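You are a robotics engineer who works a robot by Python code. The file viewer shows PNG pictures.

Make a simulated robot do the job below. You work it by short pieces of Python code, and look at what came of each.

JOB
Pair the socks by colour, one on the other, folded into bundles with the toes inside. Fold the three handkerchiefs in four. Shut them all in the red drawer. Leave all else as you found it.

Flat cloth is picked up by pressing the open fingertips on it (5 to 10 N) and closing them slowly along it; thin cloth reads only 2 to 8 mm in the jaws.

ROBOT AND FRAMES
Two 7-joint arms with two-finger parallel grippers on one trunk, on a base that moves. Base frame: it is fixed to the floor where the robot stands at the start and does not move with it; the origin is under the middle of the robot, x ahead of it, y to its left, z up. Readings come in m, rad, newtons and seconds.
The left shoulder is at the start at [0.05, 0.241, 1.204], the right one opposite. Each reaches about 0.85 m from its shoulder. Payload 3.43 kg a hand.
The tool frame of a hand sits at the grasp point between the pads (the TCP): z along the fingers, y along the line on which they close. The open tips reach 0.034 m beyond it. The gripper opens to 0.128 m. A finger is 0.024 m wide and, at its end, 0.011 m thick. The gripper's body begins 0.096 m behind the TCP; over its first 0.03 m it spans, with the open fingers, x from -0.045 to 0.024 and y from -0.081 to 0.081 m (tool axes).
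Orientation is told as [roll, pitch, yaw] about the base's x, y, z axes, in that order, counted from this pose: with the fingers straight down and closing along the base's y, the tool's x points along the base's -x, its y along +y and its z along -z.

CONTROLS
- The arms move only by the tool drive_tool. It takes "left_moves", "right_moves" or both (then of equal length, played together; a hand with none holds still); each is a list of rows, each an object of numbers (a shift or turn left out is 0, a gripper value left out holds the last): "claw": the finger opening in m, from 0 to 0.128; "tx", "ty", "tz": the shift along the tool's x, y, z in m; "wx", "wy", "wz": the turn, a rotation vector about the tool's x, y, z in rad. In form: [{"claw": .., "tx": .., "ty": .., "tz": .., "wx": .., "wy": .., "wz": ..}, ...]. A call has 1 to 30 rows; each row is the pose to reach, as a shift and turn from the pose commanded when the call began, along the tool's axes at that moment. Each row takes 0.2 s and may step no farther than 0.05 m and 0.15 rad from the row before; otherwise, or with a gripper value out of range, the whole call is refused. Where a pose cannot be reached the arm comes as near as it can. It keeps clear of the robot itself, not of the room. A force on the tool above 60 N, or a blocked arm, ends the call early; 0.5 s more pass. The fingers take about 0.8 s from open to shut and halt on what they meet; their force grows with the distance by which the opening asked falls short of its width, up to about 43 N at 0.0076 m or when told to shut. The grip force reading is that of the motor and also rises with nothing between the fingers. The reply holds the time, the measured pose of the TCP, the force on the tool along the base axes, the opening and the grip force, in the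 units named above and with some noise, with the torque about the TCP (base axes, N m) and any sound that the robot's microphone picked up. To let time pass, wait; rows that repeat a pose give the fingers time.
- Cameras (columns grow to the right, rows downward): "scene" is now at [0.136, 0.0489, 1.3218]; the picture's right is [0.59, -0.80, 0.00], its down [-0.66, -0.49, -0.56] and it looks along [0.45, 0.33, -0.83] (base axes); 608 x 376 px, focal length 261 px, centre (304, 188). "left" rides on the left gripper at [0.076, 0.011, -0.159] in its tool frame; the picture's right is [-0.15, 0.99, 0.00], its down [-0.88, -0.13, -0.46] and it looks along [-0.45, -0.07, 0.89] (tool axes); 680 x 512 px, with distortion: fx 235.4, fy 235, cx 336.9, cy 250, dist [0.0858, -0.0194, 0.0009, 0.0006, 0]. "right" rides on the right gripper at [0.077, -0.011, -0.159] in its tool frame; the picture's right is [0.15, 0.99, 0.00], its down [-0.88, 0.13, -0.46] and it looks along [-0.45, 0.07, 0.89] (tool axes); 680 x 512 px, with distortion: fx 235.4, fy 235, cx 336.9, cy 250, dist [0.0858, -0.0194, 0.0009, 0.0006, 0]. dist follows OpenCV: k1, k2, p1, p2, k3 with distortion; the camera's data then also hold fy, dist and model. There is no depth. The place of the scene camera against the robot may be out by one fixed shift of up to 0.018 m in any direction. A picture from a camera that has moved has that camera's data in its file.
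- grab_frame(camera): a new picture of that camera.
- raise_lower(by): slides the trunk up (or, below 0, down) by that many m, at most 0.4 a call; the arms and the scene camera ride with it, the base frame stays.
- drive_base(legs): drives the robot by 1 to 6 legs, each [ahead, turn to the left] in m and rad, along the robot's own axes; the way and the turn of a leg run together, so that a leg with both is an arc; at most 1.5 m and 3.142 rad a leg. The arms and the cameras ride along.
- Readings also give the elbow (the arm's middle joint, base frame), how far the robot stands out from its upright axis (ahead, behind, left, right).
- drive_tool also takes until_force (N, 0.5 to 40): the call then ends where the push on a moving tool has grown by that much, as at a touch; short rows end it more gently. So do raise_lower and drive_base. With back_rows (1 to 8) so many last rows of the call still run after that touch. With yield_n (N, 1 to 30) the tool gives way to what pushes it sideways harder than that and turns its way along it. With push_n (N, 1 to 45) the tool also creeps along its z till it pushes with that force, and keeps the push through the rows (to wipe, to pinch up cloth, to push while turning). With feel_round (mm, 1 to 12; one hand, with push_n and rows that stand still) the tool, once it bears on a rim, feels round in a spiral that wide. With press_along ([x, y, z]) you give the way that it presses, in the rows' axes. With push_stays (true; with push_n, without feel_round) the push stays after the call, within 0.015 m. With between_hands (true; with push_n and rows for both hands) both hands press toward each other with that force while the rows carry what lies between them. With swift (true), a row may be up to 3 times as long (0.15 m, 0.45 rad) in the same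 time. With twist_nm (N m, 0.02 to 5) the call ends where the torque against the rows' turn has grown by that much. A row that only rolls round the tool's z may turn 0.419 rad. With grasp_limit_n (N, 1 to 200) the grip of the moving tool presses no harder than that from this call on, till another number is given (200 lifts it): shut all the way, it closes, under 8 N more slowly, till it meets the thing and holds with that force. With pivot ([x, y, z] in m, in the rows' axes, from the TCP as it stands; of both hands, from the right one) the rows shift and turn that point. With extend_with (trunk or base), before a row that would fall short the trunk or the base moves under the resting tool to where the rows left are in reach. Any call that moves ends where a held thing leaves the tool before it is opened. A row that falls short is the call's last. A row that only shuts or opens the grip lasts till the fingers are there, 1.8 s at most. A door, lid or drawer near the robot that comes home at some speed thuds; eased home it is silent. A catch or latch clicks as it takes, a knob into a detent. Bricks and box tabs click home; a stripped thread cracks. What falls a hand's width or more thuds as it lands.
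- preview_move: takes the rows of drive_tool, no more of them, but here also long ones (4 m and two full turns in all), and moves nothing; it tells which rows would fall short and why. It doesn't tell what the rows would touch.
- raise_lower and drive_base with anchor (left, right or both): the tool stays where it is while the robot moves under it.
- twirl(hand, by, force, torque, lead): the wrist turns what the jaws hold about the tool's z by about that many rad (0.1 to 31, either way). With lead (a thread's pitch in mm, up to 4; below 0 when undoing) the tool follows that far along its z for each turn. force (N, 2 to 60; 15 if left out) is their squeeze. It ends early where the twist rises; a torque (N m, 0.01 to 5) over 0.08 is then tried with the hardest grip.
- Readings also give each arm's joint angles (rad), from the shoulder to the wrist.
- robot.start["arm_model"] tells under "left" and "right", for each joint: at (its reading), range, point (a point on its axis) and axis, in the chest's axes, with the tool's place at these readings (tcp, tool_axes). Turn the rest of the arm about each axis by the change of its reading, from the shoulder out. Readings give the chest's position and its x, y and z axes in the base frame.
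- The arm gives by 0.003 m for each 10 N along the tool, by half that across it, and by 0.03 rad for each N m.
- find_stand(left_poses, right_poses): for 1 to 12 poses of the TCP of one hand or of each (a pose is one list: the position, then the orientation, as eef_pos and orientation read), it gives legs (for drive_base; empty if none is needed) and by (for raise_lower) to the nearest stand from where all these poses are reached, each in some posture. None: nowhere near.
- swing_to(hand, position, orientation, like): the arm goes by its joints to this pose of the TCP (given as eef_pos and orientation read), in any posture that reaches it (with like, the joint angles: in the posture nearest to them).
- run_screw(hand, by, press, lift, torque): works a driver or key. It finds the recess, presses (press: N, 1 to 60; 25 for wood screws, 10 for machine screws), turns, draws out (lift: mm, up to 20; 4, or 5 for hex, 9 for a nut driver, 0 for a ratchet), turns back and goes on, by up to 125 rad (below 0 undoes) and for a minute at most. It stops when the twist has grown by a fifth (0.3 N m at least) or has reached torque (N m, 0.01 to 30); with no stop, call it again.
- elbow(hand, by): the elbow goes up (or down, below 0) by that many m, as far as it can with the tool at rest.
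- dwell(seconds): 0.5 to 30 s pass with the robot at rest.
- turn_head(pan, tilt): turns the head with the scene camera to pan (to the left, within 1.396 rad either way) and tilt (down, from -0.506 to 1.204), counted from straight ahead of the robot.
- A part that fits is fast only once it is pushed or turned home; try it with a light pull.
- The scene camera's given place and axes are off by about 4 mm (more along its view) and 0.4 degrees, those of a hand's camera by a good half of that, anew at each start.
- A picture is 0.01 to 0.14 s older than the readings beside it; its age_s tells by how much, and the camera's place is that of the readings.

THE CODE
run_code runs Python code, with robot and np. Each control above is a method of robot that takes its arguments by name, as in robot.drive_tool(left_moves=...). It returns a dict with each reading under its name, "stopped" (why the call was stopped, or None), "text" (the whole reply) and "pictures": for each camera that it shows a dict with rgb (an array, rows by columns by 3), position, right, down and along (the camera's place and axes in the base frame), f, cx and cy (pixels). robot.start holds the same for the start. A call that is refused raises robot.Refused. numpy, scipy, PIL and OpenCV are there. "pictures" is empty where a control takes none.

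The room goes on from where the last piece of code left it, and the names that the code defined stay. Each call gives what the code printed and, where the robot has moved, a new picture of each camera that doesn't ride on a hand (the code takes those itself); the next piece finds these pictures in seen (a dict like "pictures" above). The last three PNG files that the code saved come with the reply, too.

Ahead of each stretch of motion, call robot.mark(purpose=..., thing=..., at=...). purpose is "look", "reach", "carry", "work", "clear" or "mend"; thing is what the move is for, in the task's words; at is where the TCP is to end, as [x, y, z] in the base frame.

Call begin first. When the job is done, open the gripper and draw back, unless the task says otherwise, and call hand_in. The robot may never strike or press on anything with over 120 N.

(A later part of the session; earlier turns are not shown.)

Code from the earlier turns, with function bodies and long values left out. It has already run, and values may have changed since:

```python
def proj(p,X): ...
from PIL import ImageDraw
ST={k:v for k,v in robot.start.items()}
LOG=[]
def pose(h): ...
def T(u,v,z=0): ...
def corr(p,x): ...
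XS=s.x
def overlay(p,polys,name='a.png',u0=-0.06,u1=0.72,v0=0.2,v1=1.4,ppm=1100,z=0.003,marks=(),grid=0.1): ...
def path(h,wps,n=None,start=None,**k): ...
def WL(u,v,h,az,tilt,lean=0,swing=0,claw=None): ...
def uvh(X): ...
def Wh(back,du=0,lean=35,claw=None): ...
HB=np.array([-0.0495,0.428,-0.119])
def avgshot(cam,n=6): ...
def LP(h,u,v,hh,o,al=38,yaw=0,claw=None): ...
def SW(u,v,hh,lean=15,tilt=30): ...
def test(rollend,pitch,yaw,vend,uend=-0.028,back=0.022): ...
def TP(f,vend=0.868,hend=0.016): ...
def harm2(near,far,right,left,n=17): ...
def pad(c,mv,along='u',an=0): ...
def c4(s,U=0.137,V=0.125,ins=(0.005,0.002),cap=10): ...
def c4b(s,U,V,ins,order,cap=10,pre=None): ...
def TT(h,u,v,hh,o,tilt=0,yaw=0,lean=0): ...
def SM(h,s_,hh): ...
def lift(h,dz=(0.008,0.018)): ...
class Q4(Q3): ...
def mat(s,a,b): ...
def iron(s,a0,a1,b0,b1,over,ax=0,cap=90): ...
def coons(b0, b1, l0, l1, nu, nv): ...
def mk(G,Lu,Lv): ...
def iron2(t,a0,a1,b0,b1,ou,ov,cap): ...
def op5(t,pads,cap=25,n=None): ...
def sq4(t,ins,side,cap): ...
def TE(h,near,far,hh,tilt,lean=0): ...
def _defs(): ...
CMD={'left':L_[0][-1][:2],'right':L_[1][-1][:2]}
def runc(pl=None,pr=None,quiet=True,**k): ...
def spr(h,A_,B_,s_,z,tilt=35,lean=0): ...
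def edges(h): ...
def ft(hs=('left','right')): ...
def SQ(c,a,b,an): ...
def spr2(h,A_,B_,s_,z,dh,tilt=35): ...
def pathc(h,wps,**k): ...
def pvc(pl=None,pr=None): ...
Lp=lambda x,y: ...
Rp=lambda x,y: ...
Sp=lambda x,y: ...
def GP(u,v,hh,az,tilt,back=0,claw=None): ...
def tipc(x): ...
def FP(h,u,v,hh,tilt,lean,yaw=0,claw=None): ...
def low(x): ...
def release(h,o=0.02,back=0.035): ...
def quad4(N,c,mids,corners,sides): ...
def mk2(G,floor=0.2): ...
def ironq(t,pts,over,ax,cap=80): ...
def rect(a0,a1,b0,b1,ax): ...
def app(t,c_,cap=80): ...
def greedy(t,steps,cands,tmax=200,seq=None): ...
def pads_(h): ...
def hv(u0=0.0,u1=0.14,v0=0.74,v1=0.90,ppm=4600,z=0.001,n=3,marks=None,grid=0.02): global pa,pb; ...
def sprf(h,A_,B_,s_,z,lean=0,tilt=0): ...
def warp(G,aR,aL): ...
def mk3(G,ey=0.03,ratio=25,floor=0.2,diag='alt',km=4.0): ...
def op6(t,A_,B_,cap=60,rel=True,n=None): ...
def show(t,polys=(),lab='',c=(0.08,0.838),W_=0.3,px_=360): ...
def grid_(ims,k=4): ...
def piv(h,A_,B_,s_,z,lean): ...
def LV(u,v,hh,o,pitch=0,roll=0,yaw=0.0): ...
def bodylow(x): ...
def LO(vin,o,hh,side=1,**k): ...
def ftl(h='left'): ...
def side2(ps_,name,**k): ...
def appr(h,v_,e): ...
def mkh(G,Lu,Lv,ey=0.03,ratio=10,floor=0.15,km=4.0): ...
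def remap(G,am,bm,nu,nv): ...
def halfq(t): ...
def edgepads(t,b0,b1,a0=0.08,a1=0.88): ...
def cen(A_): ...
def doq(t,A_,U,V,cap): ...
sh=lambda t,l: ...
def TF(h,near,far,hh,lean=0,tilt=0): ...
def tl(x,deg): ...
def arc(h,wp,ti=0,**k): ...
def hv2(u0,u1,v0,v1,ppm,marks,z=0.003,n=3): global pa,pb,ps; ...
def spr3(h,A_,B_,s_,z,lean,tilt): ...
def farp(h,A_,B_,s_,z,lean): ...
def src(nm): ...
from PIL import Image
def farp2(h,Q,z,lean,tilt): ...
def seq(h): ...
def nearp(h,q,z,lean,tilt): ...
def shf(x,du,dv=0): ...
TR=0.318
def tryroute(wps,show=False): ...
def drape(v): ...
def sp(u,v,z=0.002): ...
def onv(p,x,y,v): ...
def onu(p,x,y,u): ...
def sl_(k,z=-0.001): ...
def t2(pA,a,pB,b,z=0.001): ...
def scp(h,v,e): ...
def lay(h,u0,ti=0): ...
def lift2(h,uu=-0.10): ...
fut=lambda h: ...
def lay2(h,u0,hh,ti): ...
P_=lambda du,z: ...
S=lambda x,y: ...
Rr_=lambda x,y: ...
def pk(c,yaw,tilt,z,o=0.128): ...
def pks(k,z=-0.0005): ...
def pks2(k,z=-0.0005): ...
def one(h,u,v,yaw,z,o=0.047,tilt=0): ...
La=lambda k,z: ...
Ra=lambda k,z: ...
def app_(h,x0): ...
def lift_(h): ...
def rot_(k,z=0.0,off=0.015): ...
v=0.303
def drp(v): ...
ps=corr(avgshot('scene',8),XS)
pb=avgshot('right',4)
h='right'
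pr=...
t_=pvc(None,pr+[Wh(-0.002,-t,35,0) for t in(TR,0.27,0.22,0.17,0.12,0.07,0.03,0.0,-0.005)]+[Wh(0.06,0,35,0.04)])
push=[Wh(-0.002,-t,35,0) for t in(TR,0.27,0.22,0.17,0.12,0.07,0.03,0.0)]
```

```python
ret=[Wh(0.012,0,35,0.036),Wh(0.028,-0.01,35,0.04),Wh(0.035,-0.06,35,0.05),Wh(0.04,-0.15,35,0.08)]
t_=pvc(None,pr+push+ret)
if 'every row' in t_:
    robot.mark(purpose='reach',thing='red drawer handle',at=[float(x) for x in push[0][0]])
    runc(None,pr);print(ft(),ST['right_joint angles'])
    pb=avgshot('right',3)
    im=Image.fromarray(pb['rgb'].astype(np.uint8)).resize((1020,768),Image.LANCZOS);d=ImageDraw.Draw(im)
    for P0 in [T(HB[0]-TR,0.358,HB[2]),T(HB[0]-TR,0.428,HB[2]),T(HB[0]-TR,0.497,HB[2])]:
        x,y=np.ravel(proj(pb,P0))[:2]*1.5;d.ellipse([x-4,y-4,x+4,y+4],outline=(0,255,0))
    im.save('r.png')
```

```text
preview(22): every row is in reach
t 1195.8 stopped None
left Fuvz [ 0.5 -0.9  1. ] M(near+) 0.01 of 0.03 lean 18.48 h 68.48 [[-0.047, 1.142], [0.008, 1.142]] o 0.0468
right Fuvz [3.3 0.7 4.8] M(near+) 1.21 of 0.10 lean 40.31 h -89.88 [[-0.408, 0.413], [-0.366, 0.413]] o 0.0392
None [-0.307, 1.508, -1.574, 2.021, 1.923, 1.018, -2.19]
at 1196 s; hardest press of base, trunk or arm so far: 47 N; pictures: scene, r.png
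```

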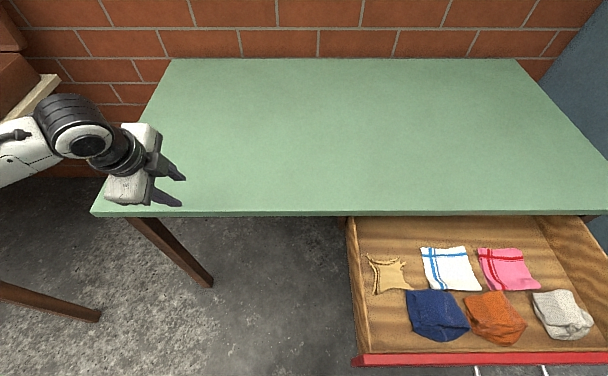

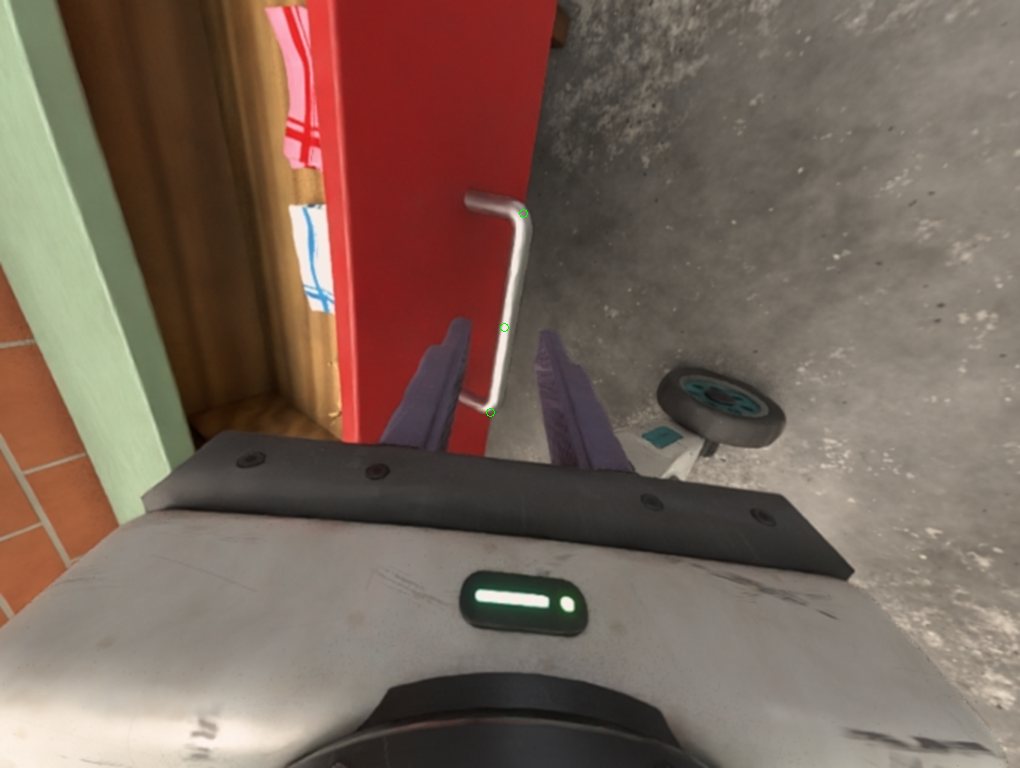

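```python
g=[Wh(0.036,-TR,35,0.04),Wh(0.02,-TR,35,0.038),Wh(0.007,-TR,35,0.034),Wh(-0.002,-TR,35,0.028),Wh(-0.002,-TR,35,0.0)]
runc(None,g);print(ft())
pr=path(h,[Wh(-0.002,-0.19,35,0)],start=CMD[h],claw0=0,v=0.08)
t_=pvc(None,pr)
if 'every row' in t_:
    robot.mark(purpose='work',thing='red drawer',at=[float(x) for x in Wh(-0.002,0,35,0)[0]])
    r=runc(None,pr);print(ft(),ST['right_joint angles'],uvh(np.array(ST['right_elbow'])))
```

```text
t 1197.8 stopped None
left Fuvz [ 0.5 -1.   1. ] M(near+) 0.00 of 0.03 lean 18.48 h 68.58 [[-0.047, 1.141], [0.008, 1.141]] o 0.0468
right Fuvz [ 0.  -0.6  1.9] M(near+) 0.42 of 0.02 lean 39.96 h -132.97 [[-0.368, 0.413], [-0.349, 0.413]] o 0.0115
None
preview(11): every row is in reach
t 1200.5 stopped None
left Fuvz [ 0.5 -0.9  1. ] M(near+) 0.00 of 0.03 lean 18.48 h 68.58 [[-0.047, 1.141], [0.008, 1.141]] o 0.0468
right Fuvz [-4.4  0.9  1.8] M(near+) 0.32 of 0.02 lean 39.21 h -133.31 [[-0.242, 0.414], [-0.224, 0.415]] o 0.0115
None [-0.009, 1.407, -1.36, 1.908, 2.4, 0.616, -2.546] [-0.444  0.3    0.356]
at 1201 s; hardest press of base, trunk or arm so far: 47 N; pictures: scene
```

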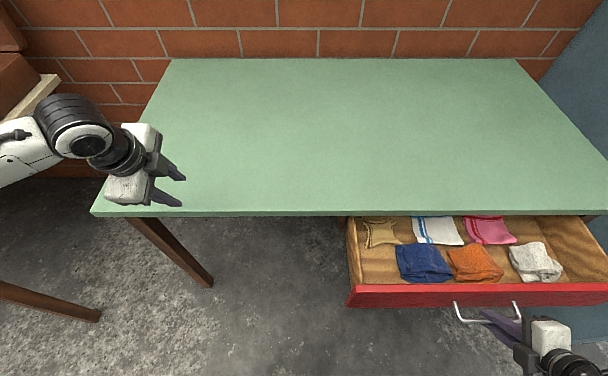

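```python
pr=path(h,[Wh(-0.002,-0.015,35,0)],start=CMD[h],claw0=0,v=0.075)
fin=[Wh(-0.002,t,35,0) for t in np.arange(-0.012,0.0095,0.003)]
t_=pvc(None,pr+fin+ret)
if 'every row' in t_:
    r=runc(None,pr);print(ft(),ST['right_joint angles'],uvh(np.array(ST['right_elbow'])))
    if not r.get('stopped'):
        r=runc(None,fin,until_force=8);CMD[h]=pose(h)
        print(ft(),'travel',(uvh(Wh(-0.002,0,35,0)[0])-uvh(pose(h)[0]))[0]);print(r['text'][-400:])
```

```text
preview(26): every row is in reach
t 1204.5 stopped None
left Fuvz [ 0.4 -0.8  0.9] M(near+) -0.10 of 0.02 lean 18.42 h 68.28 [[-0.047, 1.141], [0.008, 1.141]] o 0.0468
right Fuvz [-1.   0.3  2.9] M(near+) 0.76 of 0.03 lean 39.53 h -133.26 [[-0.067, 0.416], [-0.048, 0.417]] o 0.0115
None [1.164, 1.114, -2.313, 1.625, 2.855, 0.452, -2.588] [-0.315  0.331  0.355]
t 1206.9 stopped stopped in row 8 (right hand): the force on the tool changed by as much as was asked; the commanded pose now lies on the row's line, as far along as the tool got
left Fuvz [ 0.3 -1.1  1.7] M(near+) -0.10 of 0.05 lean 18.48 h 68.68 [[-0.047, 1.142], [0.008, 1.142]] o 0.0468
right Fuvz [ 0.5 -0.3 -0.5] M(near+) 0.20 of -0.00 lean 39.37 h -133.30 [[-0.049, 0.416], [-0.031, 0.417]] o 0.0115
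None travel -0.0010000000000000009
, 0.57]
chest position: [0.0183, 0.8395, 1.2063]
chest axes: [[0.9963, 0.0854, 0.0002], [-0.0854, 0.9963, 0.0], [-0.0002, 0.0, 1.0]]
head pan, tilt: [0.0, 0.948]
heard: thud
hardest press of base, trunk or arm so far: 47 N
stops so far: 2
stopped in row 8 (right hand): the force on the tool changed by as much as was asked; the commanded pose now lies on the row's line, as far along as the tool got
at 1207 s; hardest press of base, trunk or arm so far: 47 N; pictures: scene
```

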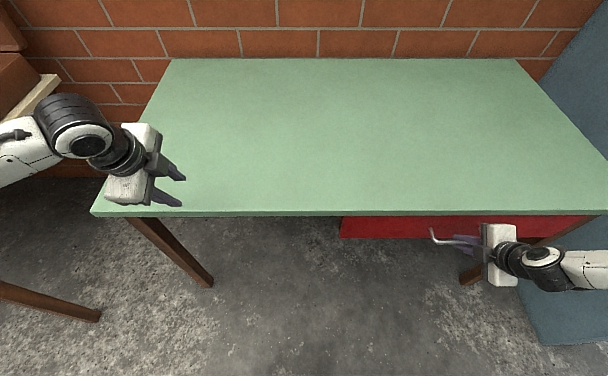

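```python
for L_ in LOG[-3:]: print([l for l in str(L_).split('\n') if 'heard' in l or 'clock' in l])
p_,R_=pose(h);d0=(uvh(p_)-uvh(Wh(-0.002,0,35,0)[0]))[0];print(d0)
pr=[(p_,R_,0.03),(p_,R_,0.036)]+path(h,ret,start=(p_,R_),claw0=0.036,v=0.13)
t_=pvc(None,pr)
if 'every row' in t_:
    robot.mark(purpose='clear',thing='red drawer',at=[float(x) for x in pr[-1][0]])
    r=runc(None,pr);print(ft());print([l for l in r['text'].split('\n') if 'heard' in l])
    pb=avgshot('right',3);ps=corr(avgshot('scene',4),XS)
    im=Image.fromarray(pb['rgb'].astype(np.uint8)).resize((1360,1024),Image.LANCZOS);d=ImageDraw.Draw(im)
    for P0 in [T(HB[0],0.358,HB[2]),T(HB[0],0.428,HB[2]),T(HB[0],0.497,HB[2])]:
        x,y=np.ravel(proj(pb,P0))[:2]*2;d.ellipse([x-4,y-4,x+4,y+4],outline=(0,255,0))
    im.save('r.png')
    im=Image.fromarray(ps['rgb'].astype(np.uint8)).resize((1216,752),Image.LANCZOS);d=ImageDraw.Draw(im)
    for P0 in [T(HB[0],0.358,HB[2]),T(HB[0],0.497,HB[2])]:
        x,y=np.ravel(proj(ps,P0))[:2]*2;d.ellipse([x-3,y-3,x+3,y+3],outline=(0,255,0))
    im.save('s.png')
```

```text
['clock: 1200.5']
['clock: 1204.5']
['clock: 1206.9', 'heard: thud']
0.0010000000000000009
preview(12): every row is in reach
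t 1211.2 stopped None
left Fuvz [ 0.4 -0.7  1.4] M(near+) -0.04 of 0.04 lean 18.48 h 68.48 [[-0.047, 1.141], [0.008, 1.141]] o 0.0468
right Fuvz [1.9 0.8 2.5] M(near+) 0.67 of 0.09 lean 40.56 h -98.25 [[-0.251, 0.416], [-0.177, 0.416]] o 0.0806
None
[]
at 1211 s; hardest press of base, trunk or arm so far: 47 N; pictures: scene, r.png, s.png
```

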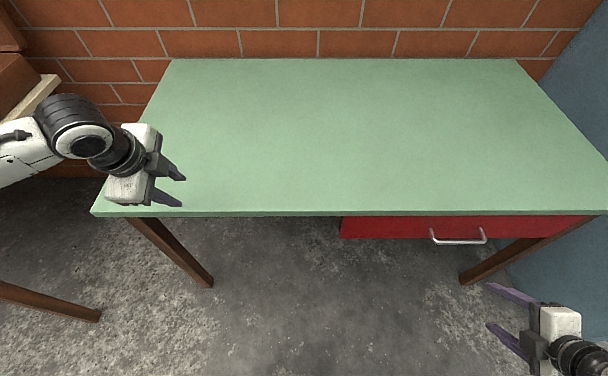

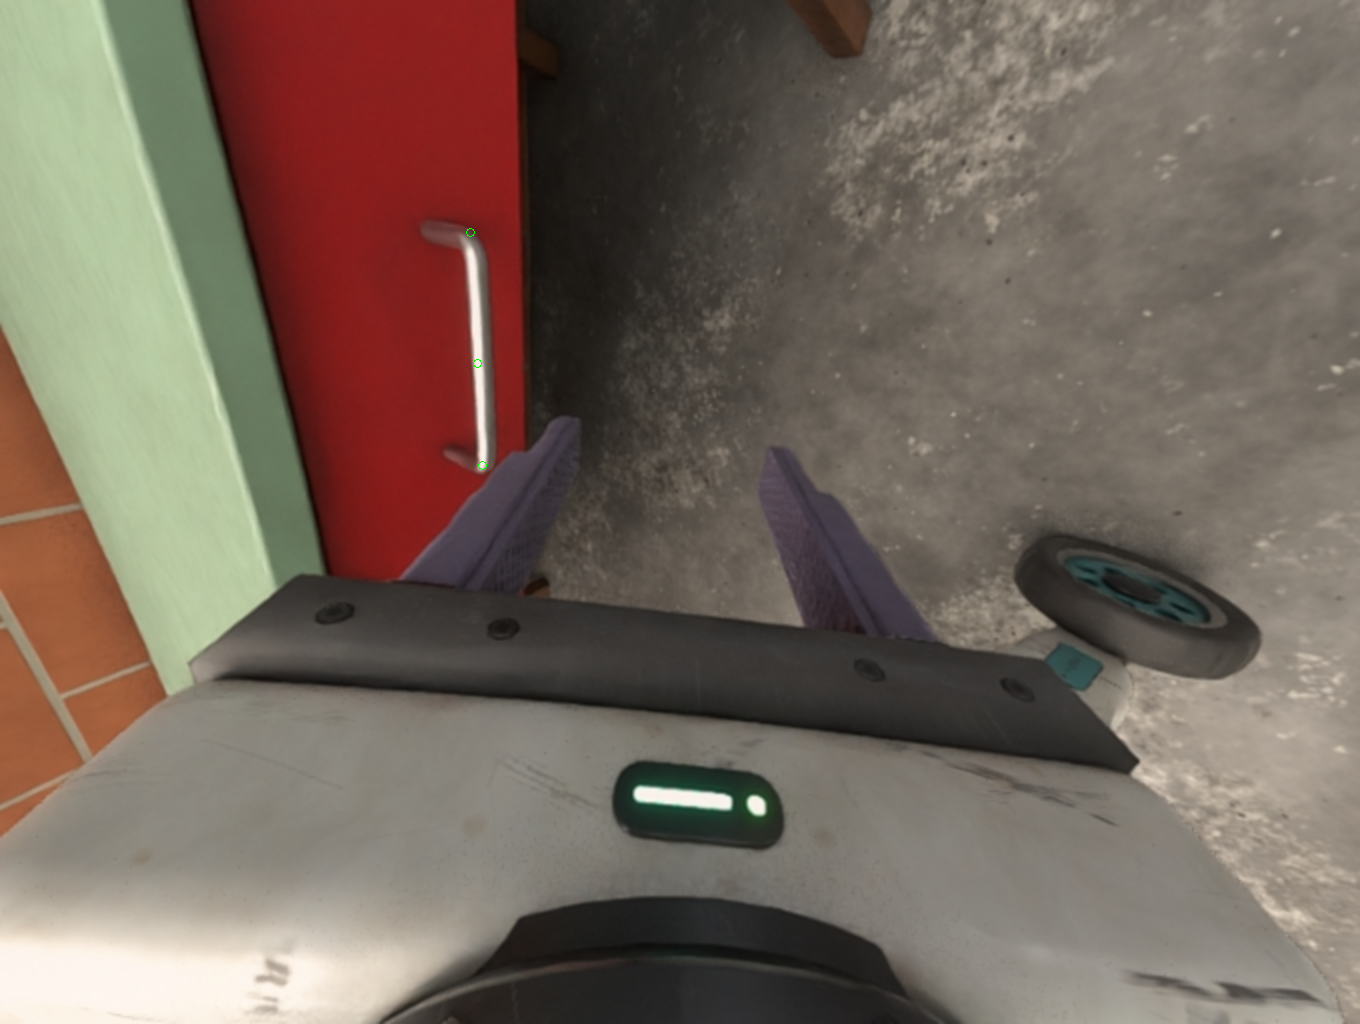

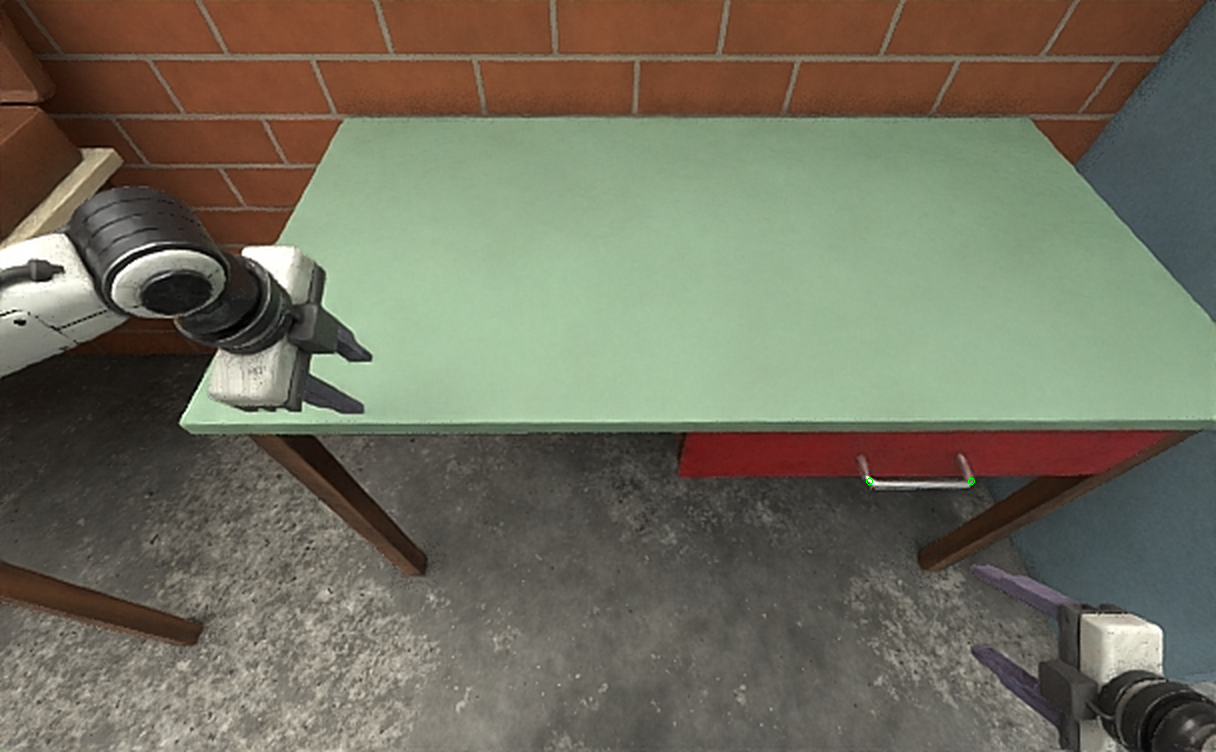

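Request:
hand_in()

```text
Handed in.
```

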